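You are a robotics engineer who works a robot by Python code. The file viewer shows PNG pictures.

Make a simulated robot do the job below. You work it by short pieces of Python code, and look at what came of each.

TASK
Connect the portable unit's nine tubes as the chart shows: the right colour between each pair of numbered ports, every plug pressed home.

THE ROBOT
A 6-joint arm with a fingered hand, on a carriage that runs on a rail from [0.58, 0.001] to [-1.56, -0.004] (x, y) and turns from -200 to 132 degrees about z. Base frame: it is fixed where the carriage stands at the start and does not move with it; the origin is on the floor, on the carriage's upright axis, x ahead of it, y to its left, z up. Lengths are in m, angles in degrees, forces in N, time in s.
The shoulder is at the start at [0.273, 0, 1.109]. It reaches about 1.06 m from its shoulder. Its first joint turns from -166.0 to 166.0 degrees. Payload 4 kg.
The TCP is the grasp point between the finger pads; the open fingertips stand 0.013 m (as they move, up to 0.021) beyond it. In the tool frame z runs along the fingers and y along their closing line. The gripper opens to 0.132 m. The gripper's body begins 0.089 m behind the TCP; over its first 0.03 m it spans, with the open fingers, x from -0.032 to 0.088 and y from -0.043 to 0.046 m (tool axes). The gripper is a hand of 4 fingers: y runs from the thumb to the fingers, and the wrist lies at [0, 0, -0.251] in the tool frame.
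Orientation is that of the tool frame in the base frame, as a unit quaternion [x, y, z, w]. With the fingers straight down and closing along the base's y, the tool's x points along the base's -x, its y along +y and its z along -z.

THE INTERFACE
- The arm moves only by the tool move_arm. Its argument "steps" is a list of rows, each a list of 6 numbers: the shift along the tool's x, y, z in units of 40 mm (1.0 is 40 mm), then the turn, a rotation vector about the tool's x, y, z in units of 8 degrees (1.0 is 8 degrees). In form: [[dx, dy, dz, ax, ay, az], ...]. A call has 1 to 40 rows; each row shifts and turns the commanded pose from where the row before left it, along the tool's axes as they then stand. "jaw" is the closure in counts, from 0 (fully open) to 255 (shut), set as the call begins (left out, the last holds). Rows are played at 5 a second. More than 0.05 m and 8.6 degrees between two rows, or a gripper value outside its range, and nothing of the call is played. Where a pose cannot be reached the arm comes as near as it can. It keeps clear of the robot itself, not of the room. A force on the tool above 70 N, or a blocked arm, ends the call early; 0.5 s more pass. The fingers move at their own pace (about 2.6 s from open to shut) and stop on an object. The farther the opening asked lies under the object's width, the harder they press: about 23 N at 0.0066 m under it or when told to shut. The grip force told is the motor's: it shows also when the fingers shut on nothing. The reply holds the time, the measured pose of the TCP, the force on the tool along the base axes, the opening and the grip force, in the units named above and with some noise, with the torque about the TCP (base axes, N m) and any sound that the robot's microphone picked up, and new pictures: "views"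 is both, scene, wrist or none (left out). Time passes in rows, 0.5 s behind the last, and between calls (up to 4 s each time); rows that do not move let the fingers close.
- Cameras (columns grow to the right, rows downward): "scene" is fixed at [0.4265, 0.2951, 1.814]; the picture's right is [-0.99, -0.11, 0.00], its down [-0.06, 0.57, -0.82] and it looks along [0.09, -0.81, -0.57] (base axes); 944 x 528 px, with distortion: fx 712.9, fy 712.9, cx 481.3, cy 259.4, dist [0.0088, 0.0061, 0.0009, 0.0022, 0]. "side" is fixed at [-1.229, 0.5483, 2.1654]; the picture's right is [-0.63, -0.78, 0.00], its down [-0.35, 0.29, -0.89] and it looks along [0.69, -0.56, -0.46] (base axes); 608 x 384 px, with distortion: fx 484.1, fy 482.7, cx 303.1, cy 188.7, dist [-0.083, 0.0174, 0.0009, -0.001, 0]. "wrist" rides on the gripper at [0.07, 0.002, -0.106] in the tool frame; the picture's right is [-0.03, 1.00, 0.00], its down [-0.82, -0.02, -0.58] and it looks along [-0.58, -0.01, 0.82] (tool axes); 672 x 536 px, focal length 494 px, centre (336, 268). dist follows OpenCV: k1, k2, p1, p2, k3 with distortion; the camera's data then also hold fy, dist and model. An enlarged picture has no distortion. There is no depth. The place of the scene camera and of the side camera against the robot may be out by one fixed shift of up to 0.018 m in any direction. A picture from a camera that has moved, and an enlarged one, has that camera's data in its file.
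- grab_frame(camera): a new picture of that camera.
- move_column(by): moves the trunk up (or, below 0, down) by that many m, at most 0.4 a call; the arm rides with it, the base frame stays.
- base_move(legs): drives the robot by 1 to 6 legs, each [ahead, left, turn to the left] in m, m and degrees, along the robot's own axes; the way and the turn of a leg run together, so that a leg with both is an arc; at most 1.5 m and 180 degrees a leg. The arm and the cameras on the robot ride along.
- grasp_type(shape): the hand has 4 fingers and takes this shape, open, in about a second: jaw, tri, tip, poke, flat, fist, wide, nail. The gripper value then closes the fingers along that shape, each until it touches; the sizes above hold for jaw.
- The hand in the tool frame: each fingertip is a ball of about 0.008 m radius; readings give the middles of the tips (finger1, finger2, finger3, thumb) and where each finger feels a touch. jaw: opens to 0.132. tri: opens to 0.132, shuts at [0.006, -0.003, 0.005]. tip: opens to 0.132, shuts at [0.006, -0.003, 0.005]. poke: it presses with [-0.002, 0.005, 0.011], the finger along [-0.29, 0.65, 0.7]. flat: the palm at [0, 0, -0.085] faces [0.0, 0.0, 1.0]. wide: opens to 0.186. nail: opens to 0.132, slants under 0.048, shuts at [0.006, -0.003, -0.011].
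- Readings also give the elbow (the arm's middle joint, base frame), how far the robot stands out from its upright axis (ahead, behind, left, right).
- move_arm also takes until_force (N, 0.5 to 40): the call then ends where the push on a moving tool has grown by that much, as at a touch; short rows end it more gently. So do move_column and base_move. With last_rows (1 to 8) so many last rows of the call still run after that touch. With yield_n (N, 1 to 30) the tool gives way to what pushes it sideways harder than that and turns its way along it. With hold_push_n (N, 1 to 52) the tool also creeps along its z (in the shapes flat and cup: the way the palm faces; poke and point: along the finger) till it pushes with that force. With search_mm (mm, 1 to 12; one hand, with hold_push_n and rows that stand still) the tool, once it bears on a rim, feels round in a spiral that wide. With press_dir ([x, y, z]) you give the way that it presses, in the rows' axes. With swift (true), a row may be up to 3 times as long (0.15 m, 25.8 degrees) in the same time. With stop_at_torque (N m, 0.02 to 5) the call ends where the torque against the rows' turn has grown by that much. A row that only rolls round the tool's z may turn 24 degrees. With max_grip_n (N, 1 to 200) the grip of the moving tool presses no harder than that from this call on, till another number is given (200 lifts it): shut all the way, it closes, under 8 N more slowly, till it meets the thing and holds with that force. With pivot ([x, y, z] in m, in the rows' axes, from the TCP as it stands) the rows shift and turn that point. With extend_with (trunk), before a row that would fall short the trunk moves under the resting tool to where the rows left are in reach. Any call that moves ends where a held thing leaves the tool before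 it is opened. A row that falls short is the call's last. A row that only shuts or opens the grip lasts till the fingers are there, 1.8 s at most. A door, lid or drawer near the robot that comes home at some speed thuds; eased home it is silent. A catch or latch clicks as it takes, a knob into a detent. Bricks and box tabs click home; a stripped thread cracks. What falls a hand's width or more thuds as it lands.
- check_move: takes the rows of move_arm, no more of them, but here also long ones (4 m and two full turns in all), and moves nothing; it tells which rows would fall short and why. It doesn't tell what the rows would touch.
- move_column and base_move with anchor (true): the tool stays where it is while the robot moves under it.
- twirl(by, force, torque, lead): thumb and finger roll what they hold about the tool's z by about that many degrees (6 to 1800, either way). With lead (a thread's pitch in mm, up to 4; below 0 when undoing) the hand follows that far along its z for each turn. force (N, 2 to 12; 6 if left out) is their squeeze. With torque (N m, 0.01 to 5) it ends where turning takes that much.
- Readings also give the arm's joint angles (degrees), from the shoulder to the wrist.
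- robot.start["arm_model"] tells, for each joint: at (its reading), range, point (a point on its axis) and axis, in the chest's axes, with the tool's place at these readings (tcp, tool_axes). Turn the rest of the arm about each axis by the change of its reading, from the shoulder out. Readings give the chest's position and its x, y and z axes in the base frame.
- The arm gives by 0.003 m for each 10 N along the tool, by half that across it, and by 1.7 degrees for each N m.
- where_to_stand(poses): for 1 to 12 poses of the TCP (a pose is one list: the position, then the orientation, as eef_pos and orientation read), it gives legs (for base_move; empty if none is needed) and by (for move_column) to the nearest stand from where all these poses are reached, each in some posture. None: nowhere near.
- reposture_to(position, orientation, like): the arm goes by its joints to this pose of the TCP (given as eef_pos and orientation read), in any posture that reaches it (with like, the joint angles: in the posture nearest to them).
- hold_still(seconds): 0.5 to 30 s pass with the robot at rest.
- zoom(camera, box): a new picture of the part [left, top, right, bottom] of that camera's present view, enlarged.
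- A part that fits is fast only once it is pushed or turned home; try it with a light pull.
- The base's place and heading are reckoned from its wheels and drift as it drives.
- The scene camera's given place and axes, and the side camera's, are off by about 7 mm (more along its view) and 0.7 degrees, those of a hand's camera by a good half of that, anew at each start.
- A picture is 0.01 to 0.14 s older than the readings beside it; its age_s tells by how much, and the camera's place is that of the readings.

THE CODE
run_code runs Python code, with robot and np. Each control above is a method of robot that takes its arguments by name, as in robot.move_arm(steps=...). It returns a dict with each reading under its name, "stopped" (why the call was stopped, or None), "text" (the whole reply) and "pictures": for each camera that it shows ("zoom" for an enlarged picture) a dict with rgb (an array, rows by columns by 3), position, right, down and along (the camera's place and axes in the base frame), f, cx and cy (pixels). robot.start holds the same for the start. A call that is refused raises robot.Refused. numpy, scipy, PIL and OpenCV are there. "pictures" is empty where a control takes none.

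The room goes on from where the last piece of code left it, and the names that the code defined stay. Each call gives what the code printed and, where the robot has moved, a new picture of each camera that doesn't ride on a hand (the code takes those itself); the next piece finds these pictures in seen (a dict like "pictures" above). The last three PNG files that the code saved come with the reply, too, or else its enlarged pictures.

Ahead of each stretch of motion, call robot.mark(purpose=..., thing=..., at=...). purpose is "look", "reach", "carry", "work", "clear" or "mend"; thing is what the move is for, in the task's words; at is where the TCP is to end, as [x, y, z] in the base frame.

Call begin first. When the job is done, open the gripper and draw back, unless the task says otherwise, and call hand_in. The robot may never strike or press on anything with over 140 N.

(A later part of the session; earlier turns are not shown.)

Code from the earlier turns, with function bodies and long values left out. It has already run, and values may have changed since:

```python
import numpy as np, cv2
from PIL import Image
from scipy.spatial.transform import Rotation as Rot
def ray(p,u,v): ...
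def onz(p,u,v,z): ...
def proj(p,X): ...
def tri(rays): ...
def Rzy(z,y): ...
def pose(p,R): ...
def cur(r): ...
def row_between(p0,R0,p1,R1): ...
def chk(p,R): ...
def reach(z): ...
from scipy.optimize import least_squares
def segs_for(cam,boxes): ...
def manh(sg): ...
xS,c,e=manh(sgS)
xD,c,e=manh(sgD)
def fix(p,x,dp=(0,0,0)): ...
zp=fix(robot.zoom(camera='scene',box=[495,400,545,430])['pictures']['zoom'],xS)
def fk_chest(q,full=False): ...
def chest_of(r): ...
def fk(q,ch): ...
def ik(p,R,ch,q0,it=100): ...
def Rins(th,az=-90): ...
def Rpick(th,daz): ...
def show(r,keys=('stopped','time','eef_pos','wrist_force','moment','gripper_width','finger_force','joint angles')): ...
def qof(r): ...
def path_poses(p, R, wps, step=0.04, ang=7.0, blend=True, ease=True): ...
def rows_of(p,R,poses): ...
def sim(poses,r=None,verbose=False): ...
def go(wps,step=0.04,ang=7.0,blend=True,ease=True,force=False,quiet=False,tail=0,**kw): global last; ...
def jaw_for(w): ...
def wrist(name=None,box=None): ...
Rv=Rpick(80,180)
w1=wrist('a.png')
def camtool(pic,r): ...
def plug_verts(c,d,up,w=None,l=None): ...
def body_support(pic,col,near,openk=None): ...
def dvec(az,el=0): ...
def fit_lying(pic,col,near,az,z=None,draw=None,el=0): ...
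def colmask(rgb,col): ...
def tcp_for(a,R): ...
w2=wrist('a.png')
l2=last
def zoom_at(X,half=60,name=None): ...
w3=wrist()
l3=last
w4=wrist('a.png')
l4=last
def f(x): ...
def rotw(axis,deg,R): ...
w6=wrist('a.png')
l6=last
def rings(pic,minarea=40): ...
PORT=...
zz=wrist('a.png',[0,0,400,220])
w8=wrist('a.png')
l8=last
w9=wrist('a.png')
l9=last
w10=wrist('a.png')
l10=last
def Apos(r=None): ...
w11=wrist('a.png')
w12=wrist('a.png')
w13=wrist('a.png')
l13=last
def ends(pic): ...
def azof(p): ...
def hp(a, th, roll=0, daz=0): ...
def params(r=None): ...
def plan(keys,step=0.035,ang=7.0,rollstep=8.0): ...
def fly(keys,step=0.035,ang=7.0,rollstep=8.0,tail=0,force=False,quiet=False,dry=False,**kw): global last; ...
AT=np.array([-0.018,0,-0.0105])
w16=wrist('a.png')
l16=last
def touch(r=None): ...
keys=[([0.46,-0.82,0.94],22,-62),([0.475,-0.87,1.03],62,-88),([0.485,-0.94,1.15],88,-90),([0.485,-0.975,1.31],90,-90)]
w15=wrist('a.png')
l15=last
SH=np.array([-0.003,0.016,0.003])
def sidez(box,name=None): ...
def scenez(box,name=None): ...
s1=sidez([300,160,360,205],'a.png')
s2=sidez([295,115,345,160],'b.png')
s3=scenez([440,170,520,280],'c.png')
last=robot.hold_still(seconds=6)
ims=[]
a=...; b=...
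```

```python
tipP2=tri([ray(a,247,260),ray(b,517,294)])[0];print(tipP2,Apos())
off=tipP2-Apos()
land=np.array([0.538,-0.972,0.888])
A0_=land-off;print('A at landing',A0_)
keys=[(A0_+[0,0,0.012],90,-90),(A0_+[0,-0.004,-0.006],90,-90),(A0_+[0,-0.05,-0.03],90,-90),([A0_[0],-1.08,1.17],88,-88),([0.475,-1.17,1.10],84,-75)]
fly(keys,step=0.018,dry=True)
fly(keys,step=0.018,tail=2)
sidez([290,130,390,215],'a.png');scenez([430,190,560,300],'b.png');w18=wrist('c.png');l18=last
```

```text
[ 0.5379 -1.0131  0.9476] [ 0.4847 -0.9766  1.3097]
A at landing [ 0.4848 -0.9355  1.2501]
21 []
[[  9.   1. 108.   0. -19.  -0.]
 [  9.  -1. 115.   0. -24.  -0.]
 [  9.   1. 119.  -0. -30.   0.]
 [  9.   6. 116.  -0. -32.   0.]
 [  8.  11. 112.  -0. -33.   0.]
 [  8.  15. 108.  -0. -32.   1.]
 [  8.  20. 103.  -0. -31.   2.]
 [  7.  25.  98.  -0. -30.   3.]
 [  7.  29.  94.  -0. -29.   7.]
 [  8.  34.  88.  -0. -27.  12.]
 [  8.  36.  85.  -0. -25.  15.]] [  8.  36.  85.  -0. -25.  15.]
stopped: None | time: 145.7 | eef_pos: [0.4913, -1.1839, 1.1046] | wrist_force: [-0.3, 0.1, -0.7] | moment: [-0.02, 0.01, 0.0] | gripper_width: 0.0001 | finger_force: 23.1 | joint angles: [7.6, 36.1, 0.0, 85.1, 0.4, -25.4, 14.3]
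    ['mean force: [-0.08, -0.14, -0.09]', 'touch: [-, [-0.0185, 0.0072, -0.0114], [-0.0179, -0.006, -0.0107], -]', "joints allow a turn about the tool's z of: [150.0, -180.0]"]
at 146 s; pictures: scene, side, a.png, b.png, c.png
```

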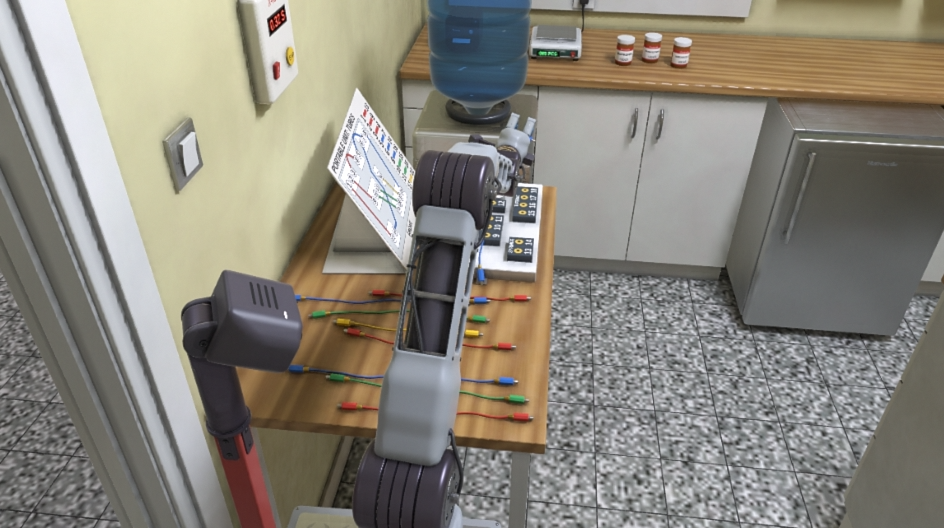

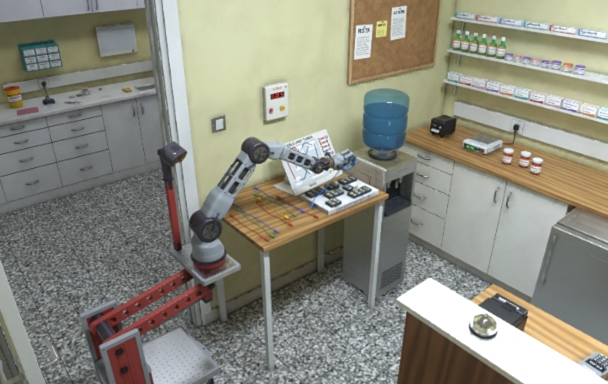

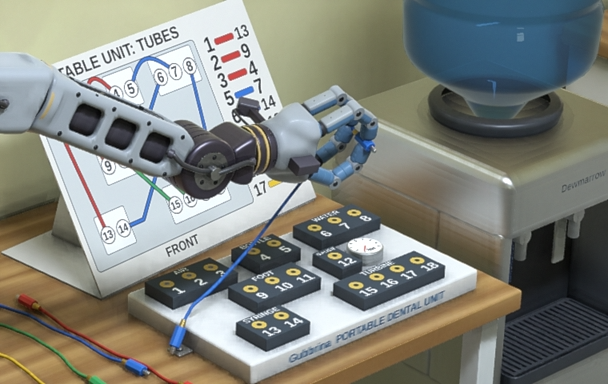

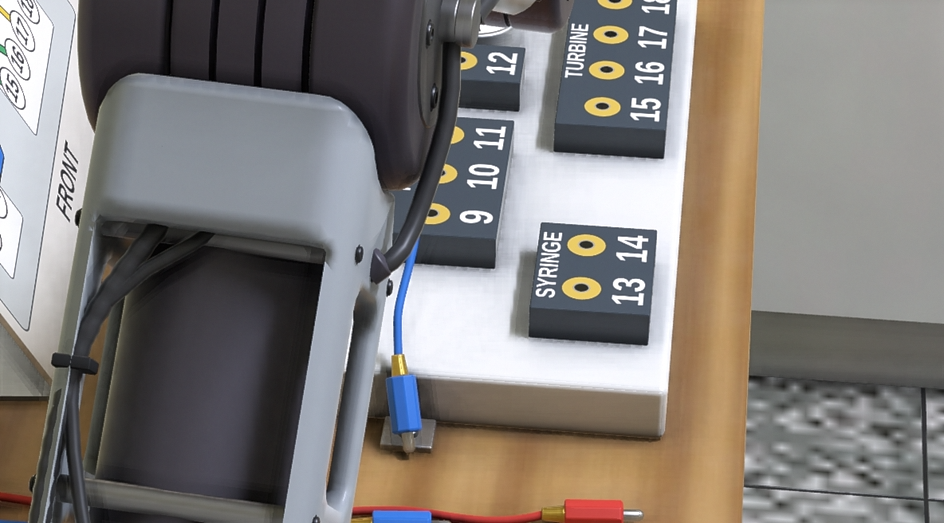

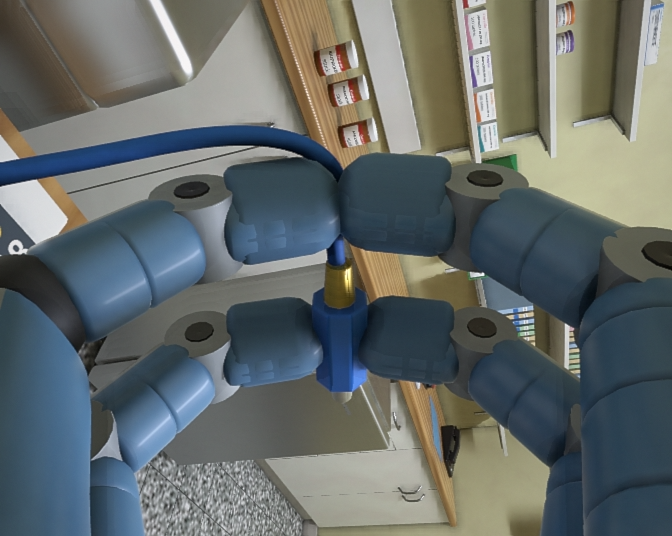

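```python
VIEWS=[(zz,l6)]
fly([([0.473,-1.215,1.045],80,-35),([0.472,-1.245,1.005],77,-5)],step=0.02,tail=1)
wA=wrist('a.png');VIEWS.append((wA,last))
fly([([0.472,-1.278,0.962],76,0)],step=0.02,tail=1)
wB=wrist('b.png');VIEWS.append((wB,last))
sidez([300,160,385,220],'c.png')
```

```text
stopped: None | time: 148.5 | eef_pos: [0.472, -1.2594, 1.0204] | wrist_force: [0.1, 0.0, 0.1] | moment: [-0.02, 0.03, 0.07] | gripper_width: 0.0001 | finger_force: 22.4 | joint angles: [8.4, 50.7, 0.0, 65.8, -1.3, -13.5, 86.1]
    ['touch: [-, [-0.0184, 0.0066, -0.0108], [-0.0187, -0.0065, -0.0107], -]', "joints allow a turn about the tool's z of: [90.0, -260.0]"]
stopped: None | time: 149.7 | eef_pos: [0.4712, -1.2923, 0.9771] | wrist_force: [-0.3, 0.4, 1.1] | moment: [0.02, 0.0, 0.02] | gripper_width: 0.0001 | finger_force: 22.4 | joint angles: [8.2, 58.6, 0.0, 56.1, -0.1, -10.6, 90.1]
    ['touch: [-, [-0.0182, 0.0076, -0.0105], [-0.0181, -0.0062, -0.0107], -]', "joints allow a turn about the tool's z of: [80.0, -260.0]"]
at 150 s; pictures: scene, side, a.png, b.png, c.png
```

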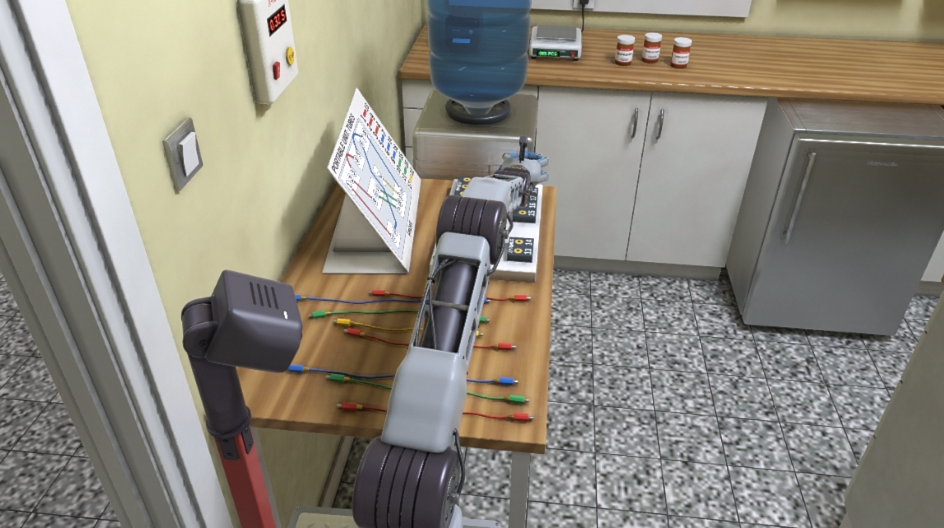

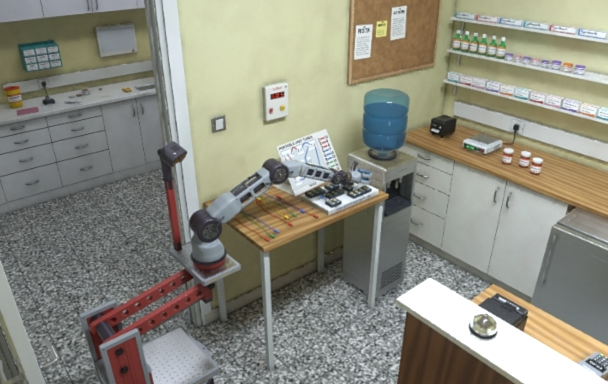

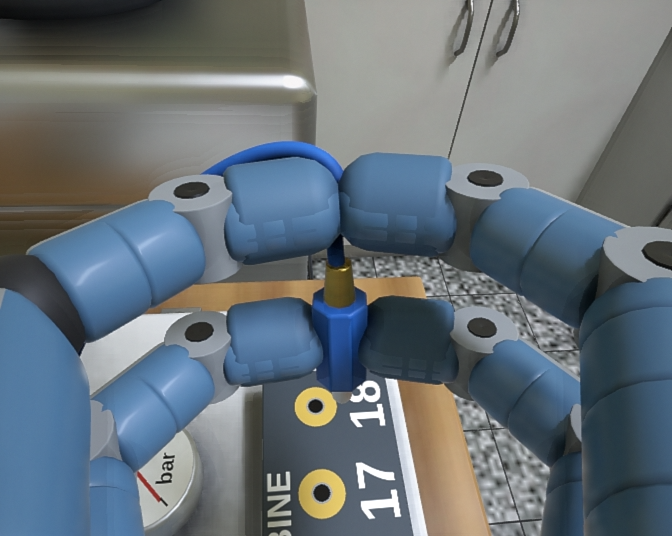

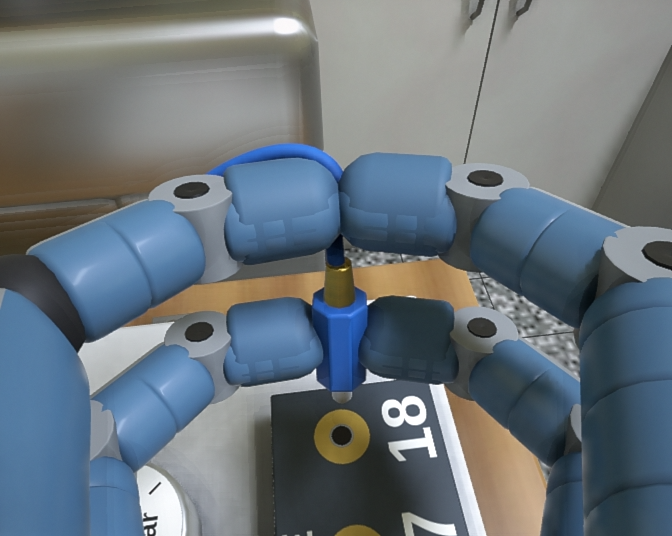

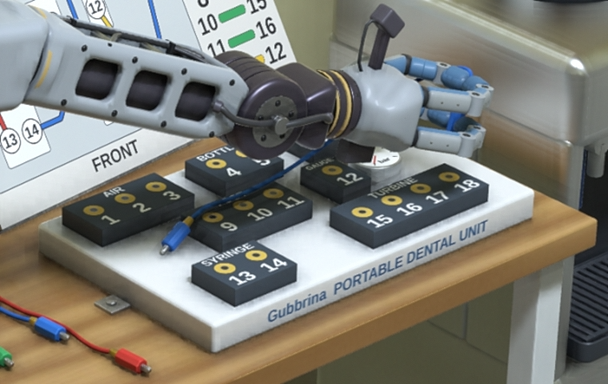

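```python
def hole(pic,guess):
    rs=rings(pic);u,v,a,b=min(rs,key=lambda q:np.hypot(q[0]-guess[0],q[1]-guess[1]));return u,v,a,b
hA=hole(wA,(316,406));hB=hole(wB,(341,435));h17=hole(wA,(322,493));print(hA,hB,h17)
print('18',tri([ray(wA,*hA[:2]),ray(wB,*hB[:2])]),tri([ray(wA,*hA[:2]),ray(wB,*hB[:2]),ray(zz,575.8,119.6)]))
print('17',tri([ray(wA,*h17[:2]),ray(zz,550.9,151.2)]))
for z_ in (0.903,0.906,0.909): print(z_,onz(wA,*hA[:2],z_),onz(wB,*hB[:2],z_),onz(wA,*h17[:2],z_),onz(zz,575.8,119.6,z_))
zP=wrist('a.png',[280,250,400,470])
print(camtool(wA,VIEWS[1][1])[0],camtool(wB,last)[0])
print(proj(zP,Apos()))
```

```text
(315.0181884765625, 406.49383544921875, 37.440208435058594, 40.15838623046875) (341.5102233886719, 436.1204528808594, 53.311885833740234, 54.55644989013672) (321.2280578613281, 493.46661376953125, 45.76963806152344, 47.582366943359375)
18 (array([ 0.4738, -1.2715,  0.9031]), [0.0002, 0.0002]) (array([ 0.4748, -1.2626,  0.9235]), [0.0009, 0.0007, 0.0002])
17 (array([ 0.4747, -1.228 ,  0.9229]), [0.0002, 0.0002])
0.903 [ 0.4736 -1.2715  0.903 ] [ 0.474  -1.2716  0.903 ] [ 0.4736 -1.2341  0.903 ] [ 0.4718 -1.2804  0.903 ]
0.906 [ 0.4738 -1.27    0.906 ] [ 0.4741 -1.2704  0.906 ] [ 0.4738 -1.2331  0.906 ] [ 0.4722 -1.2779  0.906 ]
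0.909 [ 0.474  -1.2686  0.909 ] [ 0.4742 -1.2692  0.909 ] [ 0.474  -1.2322  0.909 ] [ 0.4726 -1.2753  0.909 ]
[ 0.0686  0.0012 -0.1074] [ 0.0688  0.0017 -0.108 ]
[[333.1668 180.2182]]
at 150 s; pictures: a.png
```

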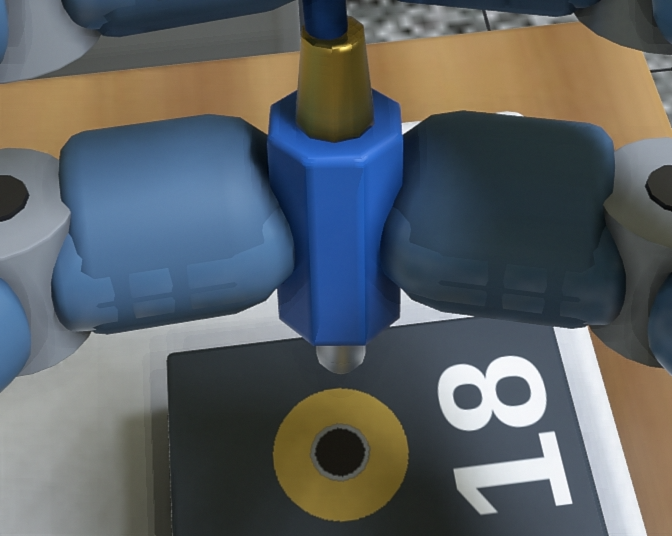

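```python
zpp=dict(zp);zpp['position']=zp['position']+SH
X=[onz(zpp,u,v,0.8665) for u,v in((282,279),(372,286),(603,299),(686,303))]
print('ferrule, body, pin',[round(float(np.linalg.norm(X[i+1]-X[i])),4) for i in range(3)], 'px/m',zpp['f']/((X[1]-zpp['position'])@zpp['along']))
GK={1:(0,0),2:(0,1),3:(0,2),4:(0,4),5:(0,5),6:(0,7),7:(0,8),8:(0,9),9:(1,2),10:(1,3),11:(1,4),12:(1,6),13:(2,.5),14:(2,1.5),15:(2,5),16:(2,6),17:(2,7),18:(2,8)}
def portpos(g,k):
    i,j=GK[k];v=np.array([-i*g[4],-j*g[5]]);c,s=np.cos(g[3]),np.sin(g[3])
    return np.array([g[0]+c*v[0]-s*v[1],g[1]+s*v[0]+c*v[1],g[2]])
g0=np.array([0.628,-0.980,0.906,0,0.0773,0.0366])
def camR(p): return np.stack([p['right'],p['down'],p['along']],1)
def corr(p,he,dv=np.zeros(3)):
    # he: camera-frame shift (3) and turn (3)
    R=camR(p);q=dict(p);q['position']=p['position']+R@he[:3]+dv;R2=R@Rot.from_rotvec(he[3:]).as_matrix()
    q['right'],q['down'],q['along']=R2.T;return q
OBS=[]  # (view id, pic, port, u, v)
def add_ports(vid,pic,g,he,tol=0.012):
    n=[]
    for u,v,a,b in rings(pic):
        X=onz(corr(pic,he),u,v,g[2]);k=min(GK,key=lambda k:np.linalg.norm(X-portpos(g,k)))
        if np.linalg.norm(X-portpos(g,k))<tol: OBS.append((vid,pic,k,u,v));n.append(k)
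    return n
he0=np.zeros(6)
print(add_ports('zz',zz,g0,he0),add_ports('wA',wA,g0,he0),add_ports('wB',zP,g0,he0),add_ports('wB',wB,g0,he0))
FE={'bc1':([('w9',w9,383,112),('w10',w10,377.5,243.5),('w1',w1,487,100),('w11',w11,390,231)],None),
'P1f':([('w9',w9,336,175),('w10',w10,332.5,288)],None),
'r1f':([('w9',w9,328.5,272),('w10',w10,320.5,427)],0.8667),
'b1f':([('w9',w9,163,133),('w1',w1,330,37)],0.8667),
'g1f':([('w9',w9,48,219),('w1',w1,181,51),('w12',w12,76,92)],0.8667),
'b2f':([('w2',w2,348,165),('w4',w4,337,240)],0.8667)}
def BA(verbose=True):
    vids=sorted({o[0] for o in OBS}|{o[0] for f in FE.values() for o in f[0]});names=list(FE)
    X0=np.array([tri([ray(p,u,v) for _,p,u,v in FE[n][0]])[0] for n in names])
    def res(x):
        he=x[:6];g=x[6:12];X=x[12:12+3*len(names)].reshape(-1,3);dv=dict(zip(vids,x[12+3*len(names):].reshape(-1,3)))
        r=[he[:3]/[0.004,0.004,0.006],he[3:]/np.radians(0.45)]+[d/0.0007 for d in dv.values()]
        for vid,p,k,u,v in OBS: r.append((proj(corr(p,he,dv[vid]),portpos(g,k))[0]-[u,v])*494/p['f']/0.4)
        for n,Xi in zip(names,X):
            for vid,p,u,v in FE[n][0]: r.append((proj(corr(p,he,dv[vid]),Xi)[0]-[u,v])/1.2)
            if FE[n][1]: r.append([(Xi[2]-FE[n][1])/0.001])
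        return np.concatenate(r)
    s=least_squares(res,np.r_[he0,g0,X0.ravel(),np.zeros(3*len(vids))],x_scale=1e-3,loss='soft_l1')
    sd=np.sqrt(np.diag(np.linalg.inv(s.jac.T@s.jac)))
    if verbose: print('he',s.x[:3],np.degrees(s.x[3:6]),'+-',sd[:3],np.degrees(sd[3:6]));print('grid',s.x[6:12],'+-',sd[6:12],'rms',np.sqrt(np.mean(s.fun**2)))
    return s.x[:6],s.x[6:12]
he,g=BA()
print(portpos(g,18),proj(corr(zP,he),Apos()))
```

```text
ferrule, body, pin [0.0102, 0.0261, 0.0094] px/m 8828.178840315488
[1, 15, 10, 2, 16, 11, 17, 3, 18, 12, 4, 5] [17, 18] [18] [18]
he [ 0.0006 -0.0021  0.0053] [-0.0551 -0.2276  0.0069] +- [0.0019 0.0016 0.0024] [0.2014 0.1806 0.2751]
grid [ 0.6256 -0.9852  0.9092 -0.0005  0.0759  0.0359] +- [0.0022 0.0022 0.0031 0.0047 0.0004 0.0002] rms 0.3774709317969572
[ 0.4737 -1.2727  0.9092] [[332.0774 205.4951]]
at 150 s; pictures: none, as the robot has not moved
```

```python
PW,PL,FL,PIN=0.0132,0.026,0.0102,0.0094
CT=np.array([0.07,0.0012,-0.1068]);CR=camtool(w1,dict(eef_pos=[0.5485,-0.8708,0.9681],orientation=Rot.from_matrix(Rv).as_quat()))[1]
cts=[camtool(w_,l_) for w_,l_ in((w2,l2),(w3,l3),(w4,l4),(w8,l8),(w9,l9),(w10,l10),(w6,l6),(w13,l13),(w16,l16),(w15,l15),(w18,l18),(wA,VIEWS[1][1]),(wB,last))]
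CT=np.mean([c[0] for c in cts],0);CR=Rot.from_matrix([c[1] for c in cts]).mean().as_matrix();print(CT,np.std([c[0] for c in cts],0),CR)
def toolcam(pic):
    q=dict(pic);q['position']=CT;q['right'],q['down'],q['along']=CR.T;return corr(q,he)
def tool_of(pic):
    R=camR(pic)@CR.T;return pic['position']-R@CT,R
def circ(c,d,r,n=24):
    u=np.cross(d,[0.1,1,0.05]);u/=np.linalg.norm(u);w=np.cross(d,u);t=np.arange(n)*2*np.pi/n
    return c+r*(np.cos(t)[:,None]*u+np.sin(t)[:,None]*w)
def plug_tool(x):
    # x: ahead of A along the pin, sideways, outward offset, angle to tool z, yaw
    t,yw=np.radians(x[3:5]);d=np.array([-np.sin(t)*np.cos(yw),np.sin(yw),np.cos(t)*np.cos(yw)]);n=np.array([np.cos(t),0,np.sin(t)])
    return AT+d*x[0]+np.array([0,x[1],0])+n*x[2],d,n
def feats_model(cam,c,d,n):
    V=proj(cam,plug_verts(c,d,-n,PW-0.0003,PL-0.0005));fe=proj(cam,circ(c-d*(PL/2+FL),d,0.0030));fb=proj(cam,circ(c-d*PL/2,d,0.0040))
    fr=V[:8];k=np.argsort(-fr[:,1])[:2]
    return np.array([fe[:,1].min(),fb[:,1].max(),V[:,1].max(),(fe[:,0].mean()+fb[:,0].mean())/2,fr[k,0].mean()])
def feats_img(pic,col,guess):
    f=cv2.GaussianBlur(pic['rgb'],(0,0),0.8).astype(float)+1;r,g_,b=f[...,0],f[...,1],f[...,2];sc=pic['f']/1203
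    u0=int(guess[3]);w=int(48*sc)
    br=(r>1.08*g_)&(r<1.75*g_)&(b<0.55*g_)&(r>28)
    if col=='b': bm=(b>1.45*g_)&(b>2.0*r)&(b>45)
    elif col=='r': bm=(r>1.9*g_)&(r>1.9*b)&(r>45)
    elif col=='g': bm=(g_>1.35*r)&(g_>1.25*b)&(g_>30)
    else: bm=(g_>0.66*r)&(b<0.42*g_)&(r>60)
    return br,bm
def inhand(col,x0=(0.002,0,0.001,90,0),obs=None,name='a.png',pic=None):
    pic=pic or wrist(None,[280,230,400,450]);cam=toolcam(pic)
    gs=feats_model(cam,*plug_tool(np.array(x0,float)))
    if obs is None:
        br,bm=feats_img(pic,col,gs);u0=int(gs[3])
        m=np.zeros_like(br);m[:,u0-45:u0+46]=br[:,u0-45:u0+46];m[int(gs[1])+70:]=0
        m=cv2.morphologyEx(m.astype(np.uint8),cv2.MORPH_CLOSE,np.ones((5,5),np.uint8));m=cv2.morphologyEx(m,cv2.MORPH_OPEN,np.ones((3,3),np.uint8))
        n,lab,stt,cen=cv2.connectedComponentsWithStats(m);i=1+np.argmax(stt[1:,4])
        vt,vb=stt[i,1]-0.5,stt[i,1]+stt[i,3]-0.5;uf=cen[i,0]
        u1=int(gs[4]);colm=bm[:,u1-18:u1+19].mean(1)>0.5;v=int(vb)+70
        while v<535 and colm[v:v+6].any(): v+=1
        row=np.nonzero(bm[v-6,u1-75:u1+76])[0]
        obs=[vt,vb,v-0.5,uf,u1-75+(row.min()+row.max())/2 if len(row) else gs[4]]
    obs=np.array(obs,float)
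    f=lambda x:np.r_[np.nan_to_num((feats_model(cam,*plug_tool(x))-obs)/[2.5,2,1.5,2,2]),(x[2]-0.0008)/0.0008,x[4]/5]
    s=least_squares(f,np.array(x0,float),x_scale=[1e-3,1e-3,1e-3,1,1],loss='soft_l1');c,d,n=plug_tool(s.x)
    im=pic['rgb'].copy()
    for V in (plug_verts(c,d,-n),np.r_[circ(c-d*(PL/2+FL),d,0.003),circ(c-d*PL/2,d,0.004)],np.r_[circ(c+d*PL/2,d,0.0028),circ(c+d*(PL/2+PIN-0.0025),d,0.0028),circ(c+d*(PL/2+PIN),d,0.0015)]):
        cv2.polylines(im,[cv2.convexHull(proj(cam,V).astype(np.float32)).round().astype(np.int32)],True,(255,255,255),1)
    if name: Image.fromarray(im).save(name)
    print('in hand',s.x,'obs',obs,'res',s.fun.round(1))
    return dict(x=s.x,tip=c+d*(PL/2+PIN),d=d,pic=pic)
ih=inhand('b')
p,R=tool_of(ih['pic']);print('tip',p+R@ih['tip'],'dir',R@ih['d'],'port',portpos(g,18), 'pose',p,last['eef_pos'])
```

```text
[ 0.07    0.0012 -0.1069] [0.0011 0.0005 0.0008] [[-0.0252 -0.816  -0.5776]
 [ 0.9997 -0.0202 -0.015 ]
 [ 0.0006 -0.5778  0.8162]]
in hand [ 0.0004  0.0002  0.0013 90.7634 -0.6015] obs [ 68.5    187.5    393.5    335.7374 339.5   ] res [-3.3  1.1  0.1 -0.   0.   0.6 -0.1]
tip [ 0.4732 -1.272   0.9391] dir [ 0.0398  0.2532 -0.9666] port [ 0.4737 -1.2727  0.9092] pose [ 0.471  -1.2911  0.9763] [0.4712, -1.2923, 0.9771]
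at 150 s; pictures: a.png
```

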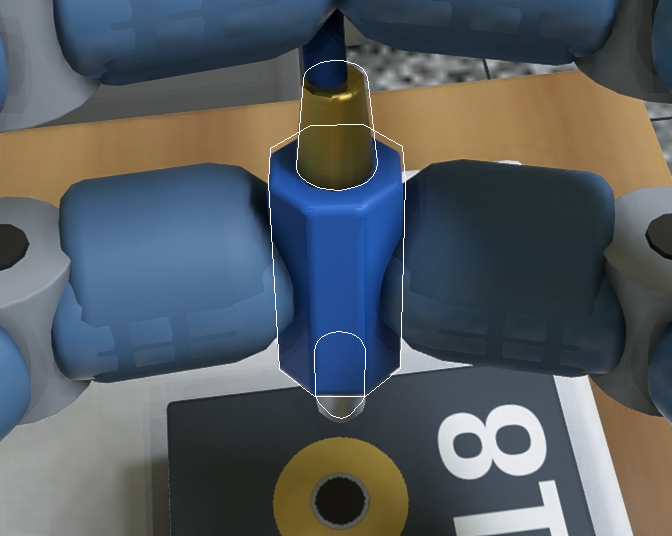

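```python
def hole_fit(pic,k,draw=None):
    # centre of the yellow ring on the block's plane, from its outer edge, also when partly hidden
    cam=corr(pic,he);P=portpos(g,k)
    f=cv2.GaussianBlur(pic['rgb'],(0,0),0.8).astype(float)+1;r,g_,b=f[...,0],f[...,1],f[...,2]
    yel=((r+g_)/2-b)
    from scipy.ndimage import map_coordinates
    c=P.copy()
    for it in range(3):
        pts=[]
        for t in np.arange(72)*np.pi/36:
            rr=np.linspace(0.0055,0.0135,81) if it==0 else np.linspace(0.007,0.0112,60)
            uv=proj(cam,c+rr[:,None]*np.array([np.cos(t),np.sin(t),0]))
            if uv.min()<1 or uv[:,0].max()>670 or uv[:,1].max()>534: continue
            y=map_coordinates(yel,[uv[:,1],uv[:,0]],order=1);sat=map_coordinates(np.abs(b-r)/(b+r),[uv[:,1],uv[:,0]],order=1)
            if y[:8].min()<18 or y[-8:].max()>6 or sat[-8:].max()>0.25: continue
            th=(np.median(y[:8])+np.median(y[-8:]))/2;j=np.nonzero(y<th)[0][0]
            pts.append(c+np.interp(th,[y[j],y[j-1]],[rr[j],rr[j-1]])*np.array([np.cos(t),np.sin(t),0]))
        pts=np.array(pts)
        if len(pts)<12: return None,None,len(pts)
        s=least_squares(lambda x:(np.hypot(pts[:,0]-x[0],pts[:,1]-x[1])-x[2])*1e4,[c[0],c[1],0.009],loss='cauchy')
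        c=np.array([s.x[0],s.x[1],P[2]])
    return c,s.x[2],len(pts)
def aim(col,k,ih0=None,name='a.png',obs=None):
    pic=wrist(None,[265,240,415,490])
    pic2=wrist(None,[280,230,400,450])
    ih=inhand(col,x0=ih0['x'] if ih0 else (0.002,0,0.001,90,0),pic=pic2,name=name,obs=obs)
    c,rad,n=hole_fit(pic,k);p,R=tool_of(pic);tip=p+R@ih['tip'];d=R@ih['d']
    if c is None: c=portpos(g,k);print('ring not seen',n)
    print('hole',c,'r',rad,n,'grid',portpos(g,k),'| tip',tip,'dir',d,'| hole-tip',c-tip,'| pose',p)
    ih.update(hole=c,tipw=tip,dw=d,delta=c-tip,R=R,p=p);return ih
def nudge(dw,step=0.004,tail=0,quiet=False,R=None,**kw):
    global last
    R=cur(last)[1];dw=np.array(dw,float);n=max(1,int(np.ceil(np.linalg.norm(dw)/step)))
    last=robot.move_arm(steps=[[float(v) for v in R.T@dw/n/0.04]+[0,0,0]]*n+[[0]*6]*tail,**kw)
    if not quiet: show(last)
    return last
def feats_model(cam,c,d,n):
    V=proj(cam,plug_verts(c,d,-n,PW-0.0003,PL-0.0005));fe=proj(cam,circ(c-d*(PL/2+FL),d,0.0030));fb=proj(cam,circ(c-d*PL/2,d,0.0040))
    fr=V[:8];k=np.argsort(-fr[:,1])[:2]
    return np.array([0.65*fe[:,1].min()+0.35*fe[:,1].mean(),fb[:,1].max(),V[:,1].max(),(fe[:,0].mean()+fb[:,0].mean())/2,fr[k,0].mean()])
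ih=aim('b',18,ih)
robot.mark(purpose='work',thing='blue plug into port 18',at=[0.472,-1.287,0.937])
nudge(ih['delta']+[0,0,0.005],step=0.008,tail=2)
ih=aim('b',18,ih)
sidez([335,170,375,200],'b.png')
```

```text
in hand [ 0.0002  0.0002  0.0011 90.7681 -0.6002] obs [ 68.5    187.5    393.5    335.7228 339.5   ] res [-1.2  0.8  0.  -0.   0.   0.4 -0.1]
hole [ 0.4736 -1.2731  0.9092] r 0.009069163278796588 72 grid [ 0.4737 -1.2727  0.9092] | tip [ 0.4732 -1.2719  0.9393] dir [ 0.0397  0.2533 -0.9666] | hole-tip [ 0.0004 -0.0012 -0.0301] | pose [ 0.471  -1.2911  0.9763]
stopped: None | time: 150.9 | eef_pos: [0.4724, -1.2932, 0.9517] | wrist_force: [0.1, 0.2, -0.3] | moment: [0.02, 0.02, -0.03] | gripper_width: 0.0001 | finger_force: 23.3 | joint angles: [8.1, 60.4, 0.0, 56.4, 0.0, -12.8, 90.0]
    ['mean force: [-0.64, 0.22, -0.3]', 'touch: [-, [-0.0188, 0.0076, -0.0115], [-0.0177, -0.0058, -0.0111], -]', "joints allow a turn about the tool's z of: [80.0, -260.0]"]
in hand [ 0.0002  0.0002  0.0012 91.0351 -0.5647] obs [ 68.5    186.5    393.5    335.5238 339.5   ] res [-1.5  0.9  0.  -0.   0.   0.5 -0.1]
hole [ 0.4736 -1.274   0.9092] r 0.0091104609514973 54 grid [ 0.4737 -1.2727  0.9092] | tip [ 0.4733 -1.2734  0.9147] dir [ 0.0386  0.2563 -0.9659] | hole-tip [ 0.0003 -0.0006 -0.0055] | pose [ 0.4712 -1.2925  0.9517]
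at 151 s; pictures: scene, side, a.png, b.png
```

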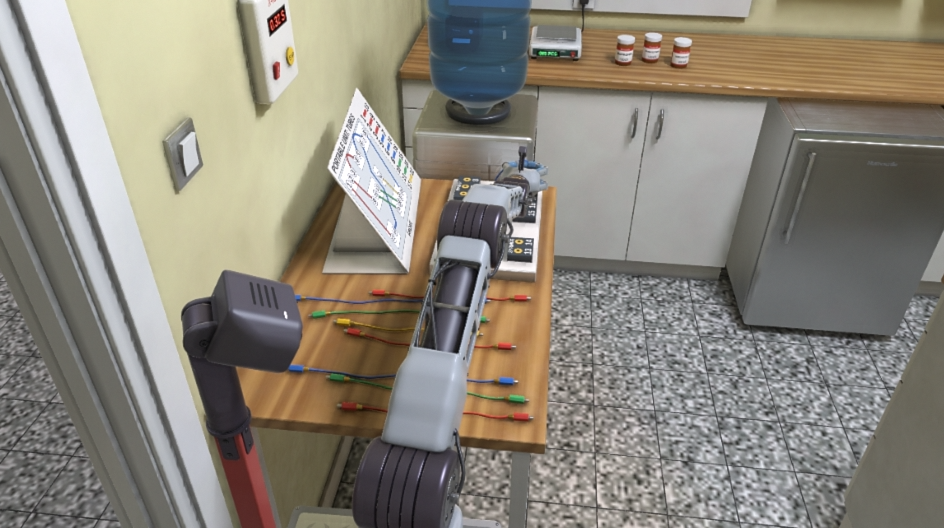

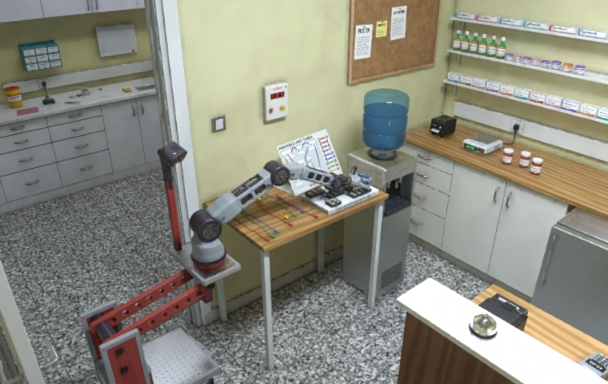

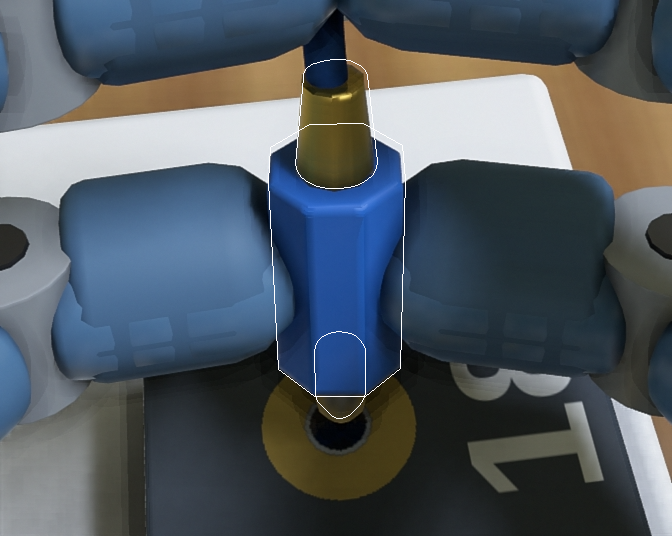

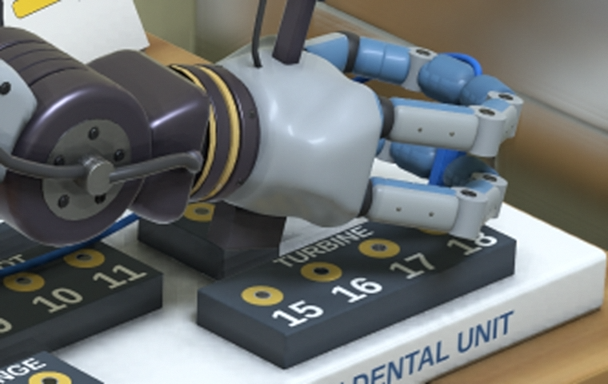

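```python
nudge([0.0002,0.0002,-0.0115],step=0.0012,until_force=3)
ih=aim('b',18,ih)
sidez([335,170,375,200],'b.png')
```

```text
stopped: stopped in row 10: the force on the tool changed by as much as was asked; the commanded pose now lies on the row's line, as far along as the tool got | time: 153.5 | eef_pos: [0.4719, -1.2927, 0.9431] | wrist_force: [-0.5, -0.8, 0.4] | moment: [-0.01, 0.0, 0.02] | gripper_width: 0.0001 | finger_force: 22.6 | joint angles: [8.1, 61.1, 0.0, 56.3, 0.1, -13.3, 89.9]
    ['touch: [-, [-0.0176, 0.007, -0.0114], [-0.0177, -0.006, -0.0108], -]', "joints allow a turn about the tool's z of: [80.0, -260.0]", "stopped in row 10: the force on the tool changed by as much as was asked; the commanded pose now lies on the row's line, as far along as the tool got"]
in hand [ 0.      0.0002  0.0012 89.494  -0.7178] obs [ 70.5    187.5    390.5    335.8385 339.    ] res [-1.8  1.1  0.  -0.   0.   0.5 -0.1]
hole [ 0.4735 -1.2741  0.9092] r 0.009100812287833155 45 grid [ 0.4737 -1.2727  0.9092] | tip [ 0.4735 -1.2753  0.9061] dir [ 0.0386  0.2303 -0.9724] | hole-tip [0.0001 0.0012 0.0031] | pose [ 0.4713 -1.2938  0.9431]
at 153 s; pictures: scene, side, a.png, b.png
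```

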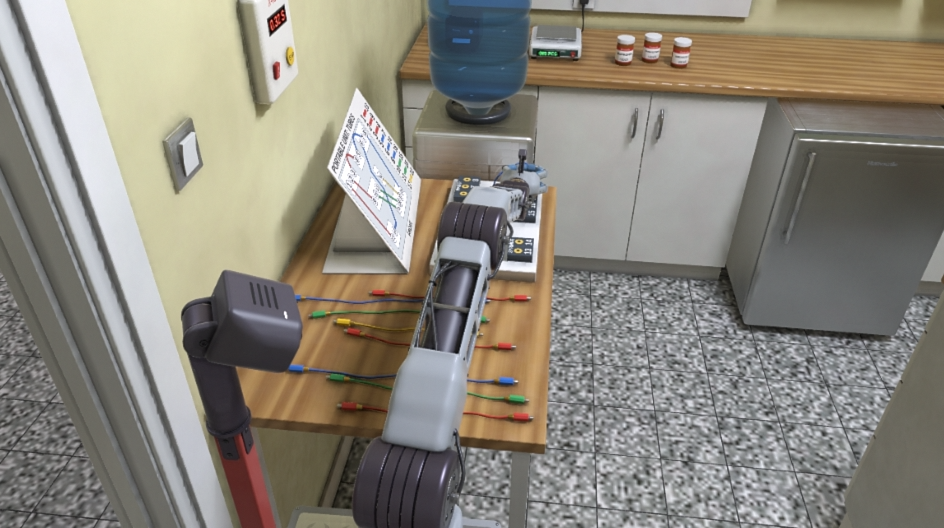

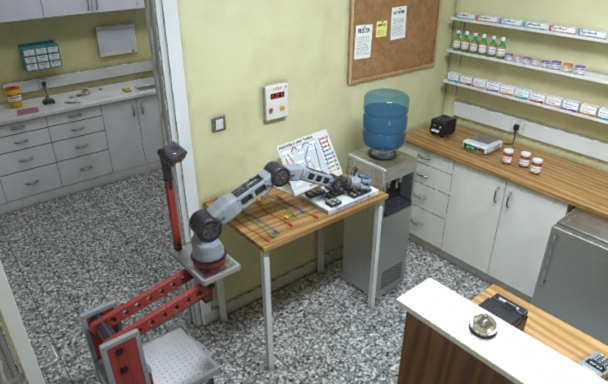

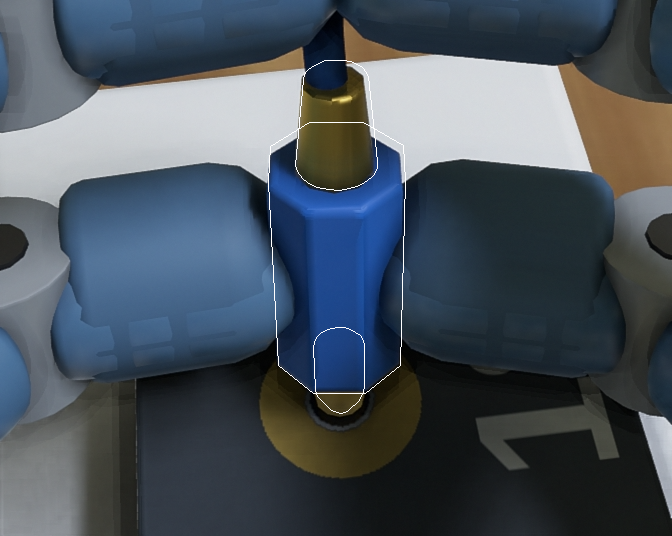

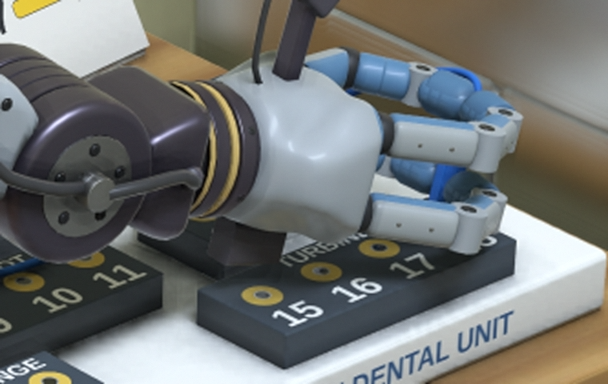

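```python
f_=dvec(azof(last['eef_pos']))
nudge(-f_*0.0065+[0,0,-0.004],step=0.0012,until_force=12,tail=2)
ih=aim('b',18,ih)
sidez([335,170,375,200],'b.png')
```

```text
stopped: None | time: 155.4 | eef_pos: [0.4719, -1.2878, 0.9428] | wrist_force: [-0.4, -7.2, 4.9] | moment: [-0.18, 0.0, 0.01] | gripper_width: 0.0001 | finger_force: 22.9 | joint angles: [8.1, 60.2, 0.0, 58.6, 0.0, -15.3, 90.0]
    ['mean force: [-0.11, -6.78, 4.01]', 'touch: [-, [-0.0185, 0.0062, -0.0091], [-0.0184, -0.0063, -0.0101], -]', "joints allow a turn about the tool's z of: [80.0, -260.0]"]
in hand [-0.0028 -0.0001  0.0013 80.847  -1.3112] obs [ 79.5    182.5    364.5    334.1848 334.5   ] res [-6.8  2.2 -0.  -0.   0.   0.6 -0.3]
hole [ 0.4731 -1.275   0.9092] r 0.00922803089543604 33 grid [ 0.4737 -1.2727  0.9092] | tip [ 0.4735 -1.2736  0.9088] dir [ 0.0323  0.0741 -0.9968] | hole-tip [-0.0003 -0.0014  0.0003] | pose [ 0.4712 -1.288   0.9435]
at 156 s; pictures: scene, side, a.png, b.png
```

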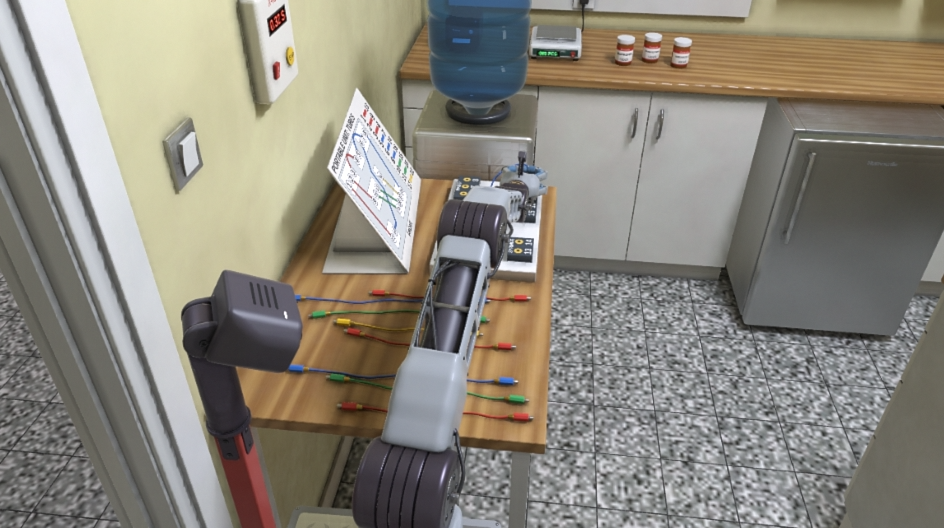

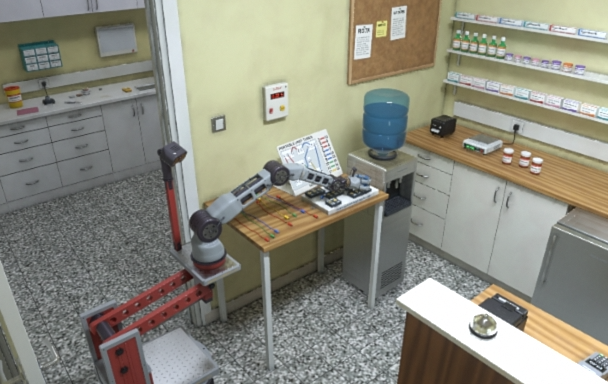

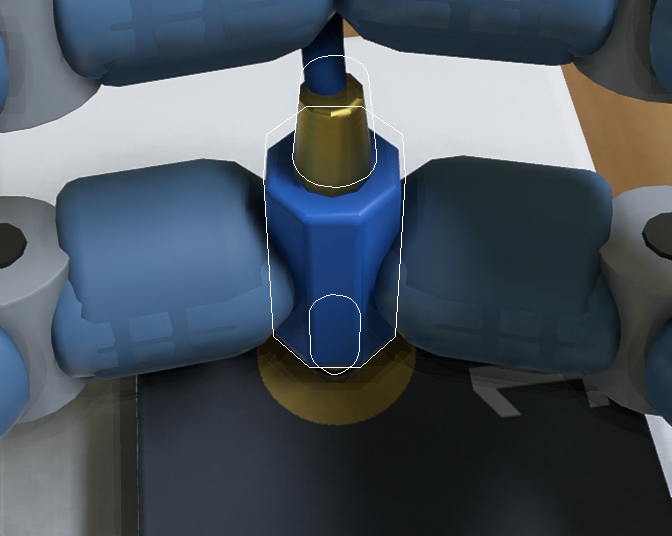

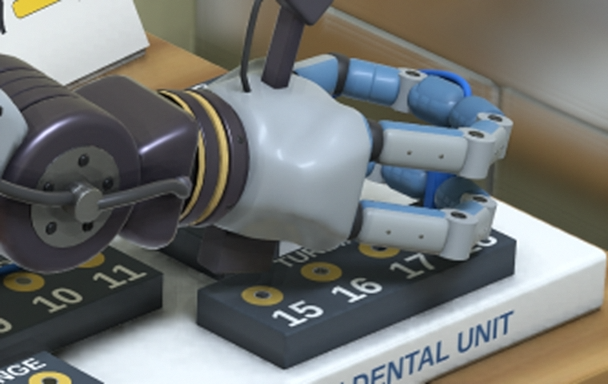

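```python
cam=toolcam(ih['pic']);obs=np.array([79.5,182.5,364.5,334.2,334.5])
s=least_squares(lambda x:np.r_[(feats_model(cam,*plug_tool(x))-obs)/[2.5,2,1.5,2,2],(x[2]-0.0015)/0.002,x[4]/5],ih['x'],x_scale=[1e-3,1e-3,1e-3,1,1]);print(s.x,s.fun)
nudge(f_*0.002+[0,0,-0.001],step=0.001,tail=3)
p,R=tool_of(wrist());print(p)
ih=aim('b',18,ih)
```

```text
[ 0.0046 -0.0001  0.0073 84.7635 -1.289 ] [-2.8578  2.6259 -0.0913 -0.048   0.0537  2.9003 -0.2578]
stopped: None | time: 156.9 | eef_pos: [0.4709, -1.2882, 0.9417] | wrist_force: [-0.2, -4.0, 3.6] | moment: [-0.08, -0.04, -0.02] | gripper_width: 0.0001 | finger_force: 23.4 | joint angles: [8.2, 60.5, 0.0, 58.1, 0.0, -15.0, 90.1]
    ['mean force: [0.36, -4.1, 4.21]', 'touch: [-, [-0.0185, 0.0062, -0.011], [-0.018, -0.0072, -0.0111], -]', "joints allow a turn about the tool's z of: [80.0, -260.0]"]
[ 0.4723 -1.288   0.9413]
in hand [-0.0024 -0.0001  0.0013 82.3841 -1.3066] obs [ 75.5    182.5    368.5    334.7272 335.    ] res [-5.4  1.9 -0.  -0.   0.   0.6 -0.3]
hole [ 0.4745 -1.2731  0.9092] r 0.009114863595631618 33 grid [ 0.4737 -1.2727  0.9092] | tip [ 0.4746 -1.2729  0.9062] dir [ 0.0362  0.1018 -0.9942] | hole-tip [-0.0001 -0.0002  0.003 ] | pose [ 0.4723 -1.288   0.9413]
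at 157 s; pictures: scene, side, a.png
```

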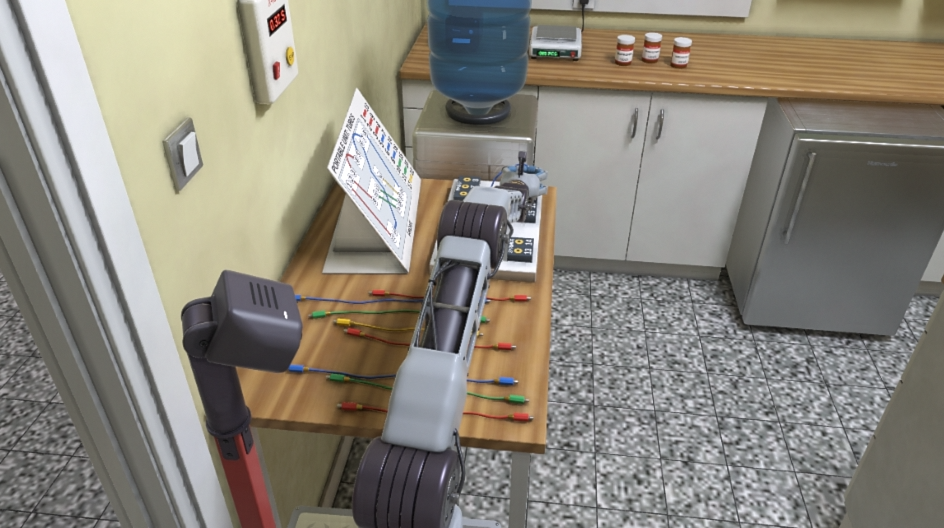

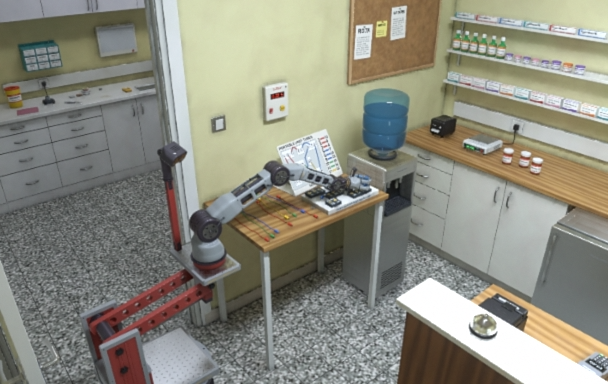

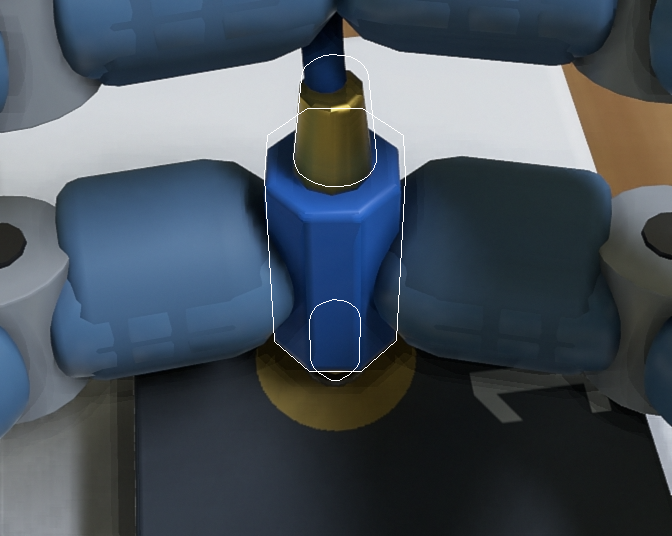

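```python
last=robot.move_arm(steps=[[0]*6]*4,jaw=243);show(last);print(last['fingertips'])
ih=aim('b',18,ih,name='b.png')
nudge(-f_*0.001+[0,0,-0.001],step=0.001,tail=3)
ih=aim('b',18,ih)
```

```text
stopped: None | time: 159.4 | eef_pos: [0.471, -1.2887, 0.942] | wrist_force: [0.7, 1.1, 0.5] | moment: [0.03, 0.01, 0.01] | gripper_width: 0.0069 | finger_force: 0.1 | joint angles: [8.1, 60.5, 0.0, 58.0, 0.0, -14.8, 90.0]
    ['mean force: [0.22, -0.07, 0.36]', 'touch: [-, [-0.0179, 0.0062, -0.0105], [-0.0182, -0.0076, -0.0103], -]', "joints allow a turn about the tool's z of: [80.0, -260.0]"]
[[0.0174, 0.0112, -0.0105], [-0.0176, 0.0133, -0.01], [-0.0185, -0.0136, -0.0099], [0.018, -0.0108, -0.0116]]
in hand [-0.0019  0.      0.0013 81.8004 -1.0516] obs [ 75.5    187.5    370.5    334.9524 336.5   ] res [-3.3  1.8 -0.  -0.   0.   0.6 -0.2]
hole [ 0.4745 -1.2732  0.9092] r 0.00912235653960028 39 grid [ 0.4737 -1.2727  0.9092] | tip [ 0.4745 -1.2735  0.9061] dir [ 0.0307  0.0925 -0.9953] | hole-tip [0.     0.0003 0.0031] | pose [ 0.4724 -1.2885  0.9416]
stopped: None | time: 160.7 | eef_pos: [0.4729, -1.2863, 0.9387] | wrist_force: [-0.4, -0.9, 2.1] | moment: [0.04, 0.01, 0.01] | gripper_width: 0.0065 | finger_force: 0.1 | joint angles: [8.1, 60.4, 0.0, 58.6, 0.3, -14.8, 89.7]
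    ['mean force: [0.07, -0.62, 2.56]', 'touch: [-, [-0.0181, 0.0071, -0.0113], [-0.0182, -0.0058, -0.0091], -]', "joints allow a turn about the tool's z of: [80.0, -260.0]"]
in hand [-0.0058  0.0003  0.0014 78.0629 -0.8935] obs [ 65.5    168.5    346.5    336.9178 339.    ] res [-7.4  2.3  0.  -0.   0.   0.8 -0.2]
hole [ 0.4741 -1.2742  0.9092] r 0.009144839014569724 27 grid [ 0.4737 -1.2727  0.9092] | tip [ 0.4743 -1.2736  0.9071] dir [ 0.0192  0.0368 -0.9992] | hole-tip [-0.0001 -0.0006  0.0021] | pose [ 0.4728 -1.2873  0.9386]
at 161 s; pictures: scene, side, b.png, a.png
```

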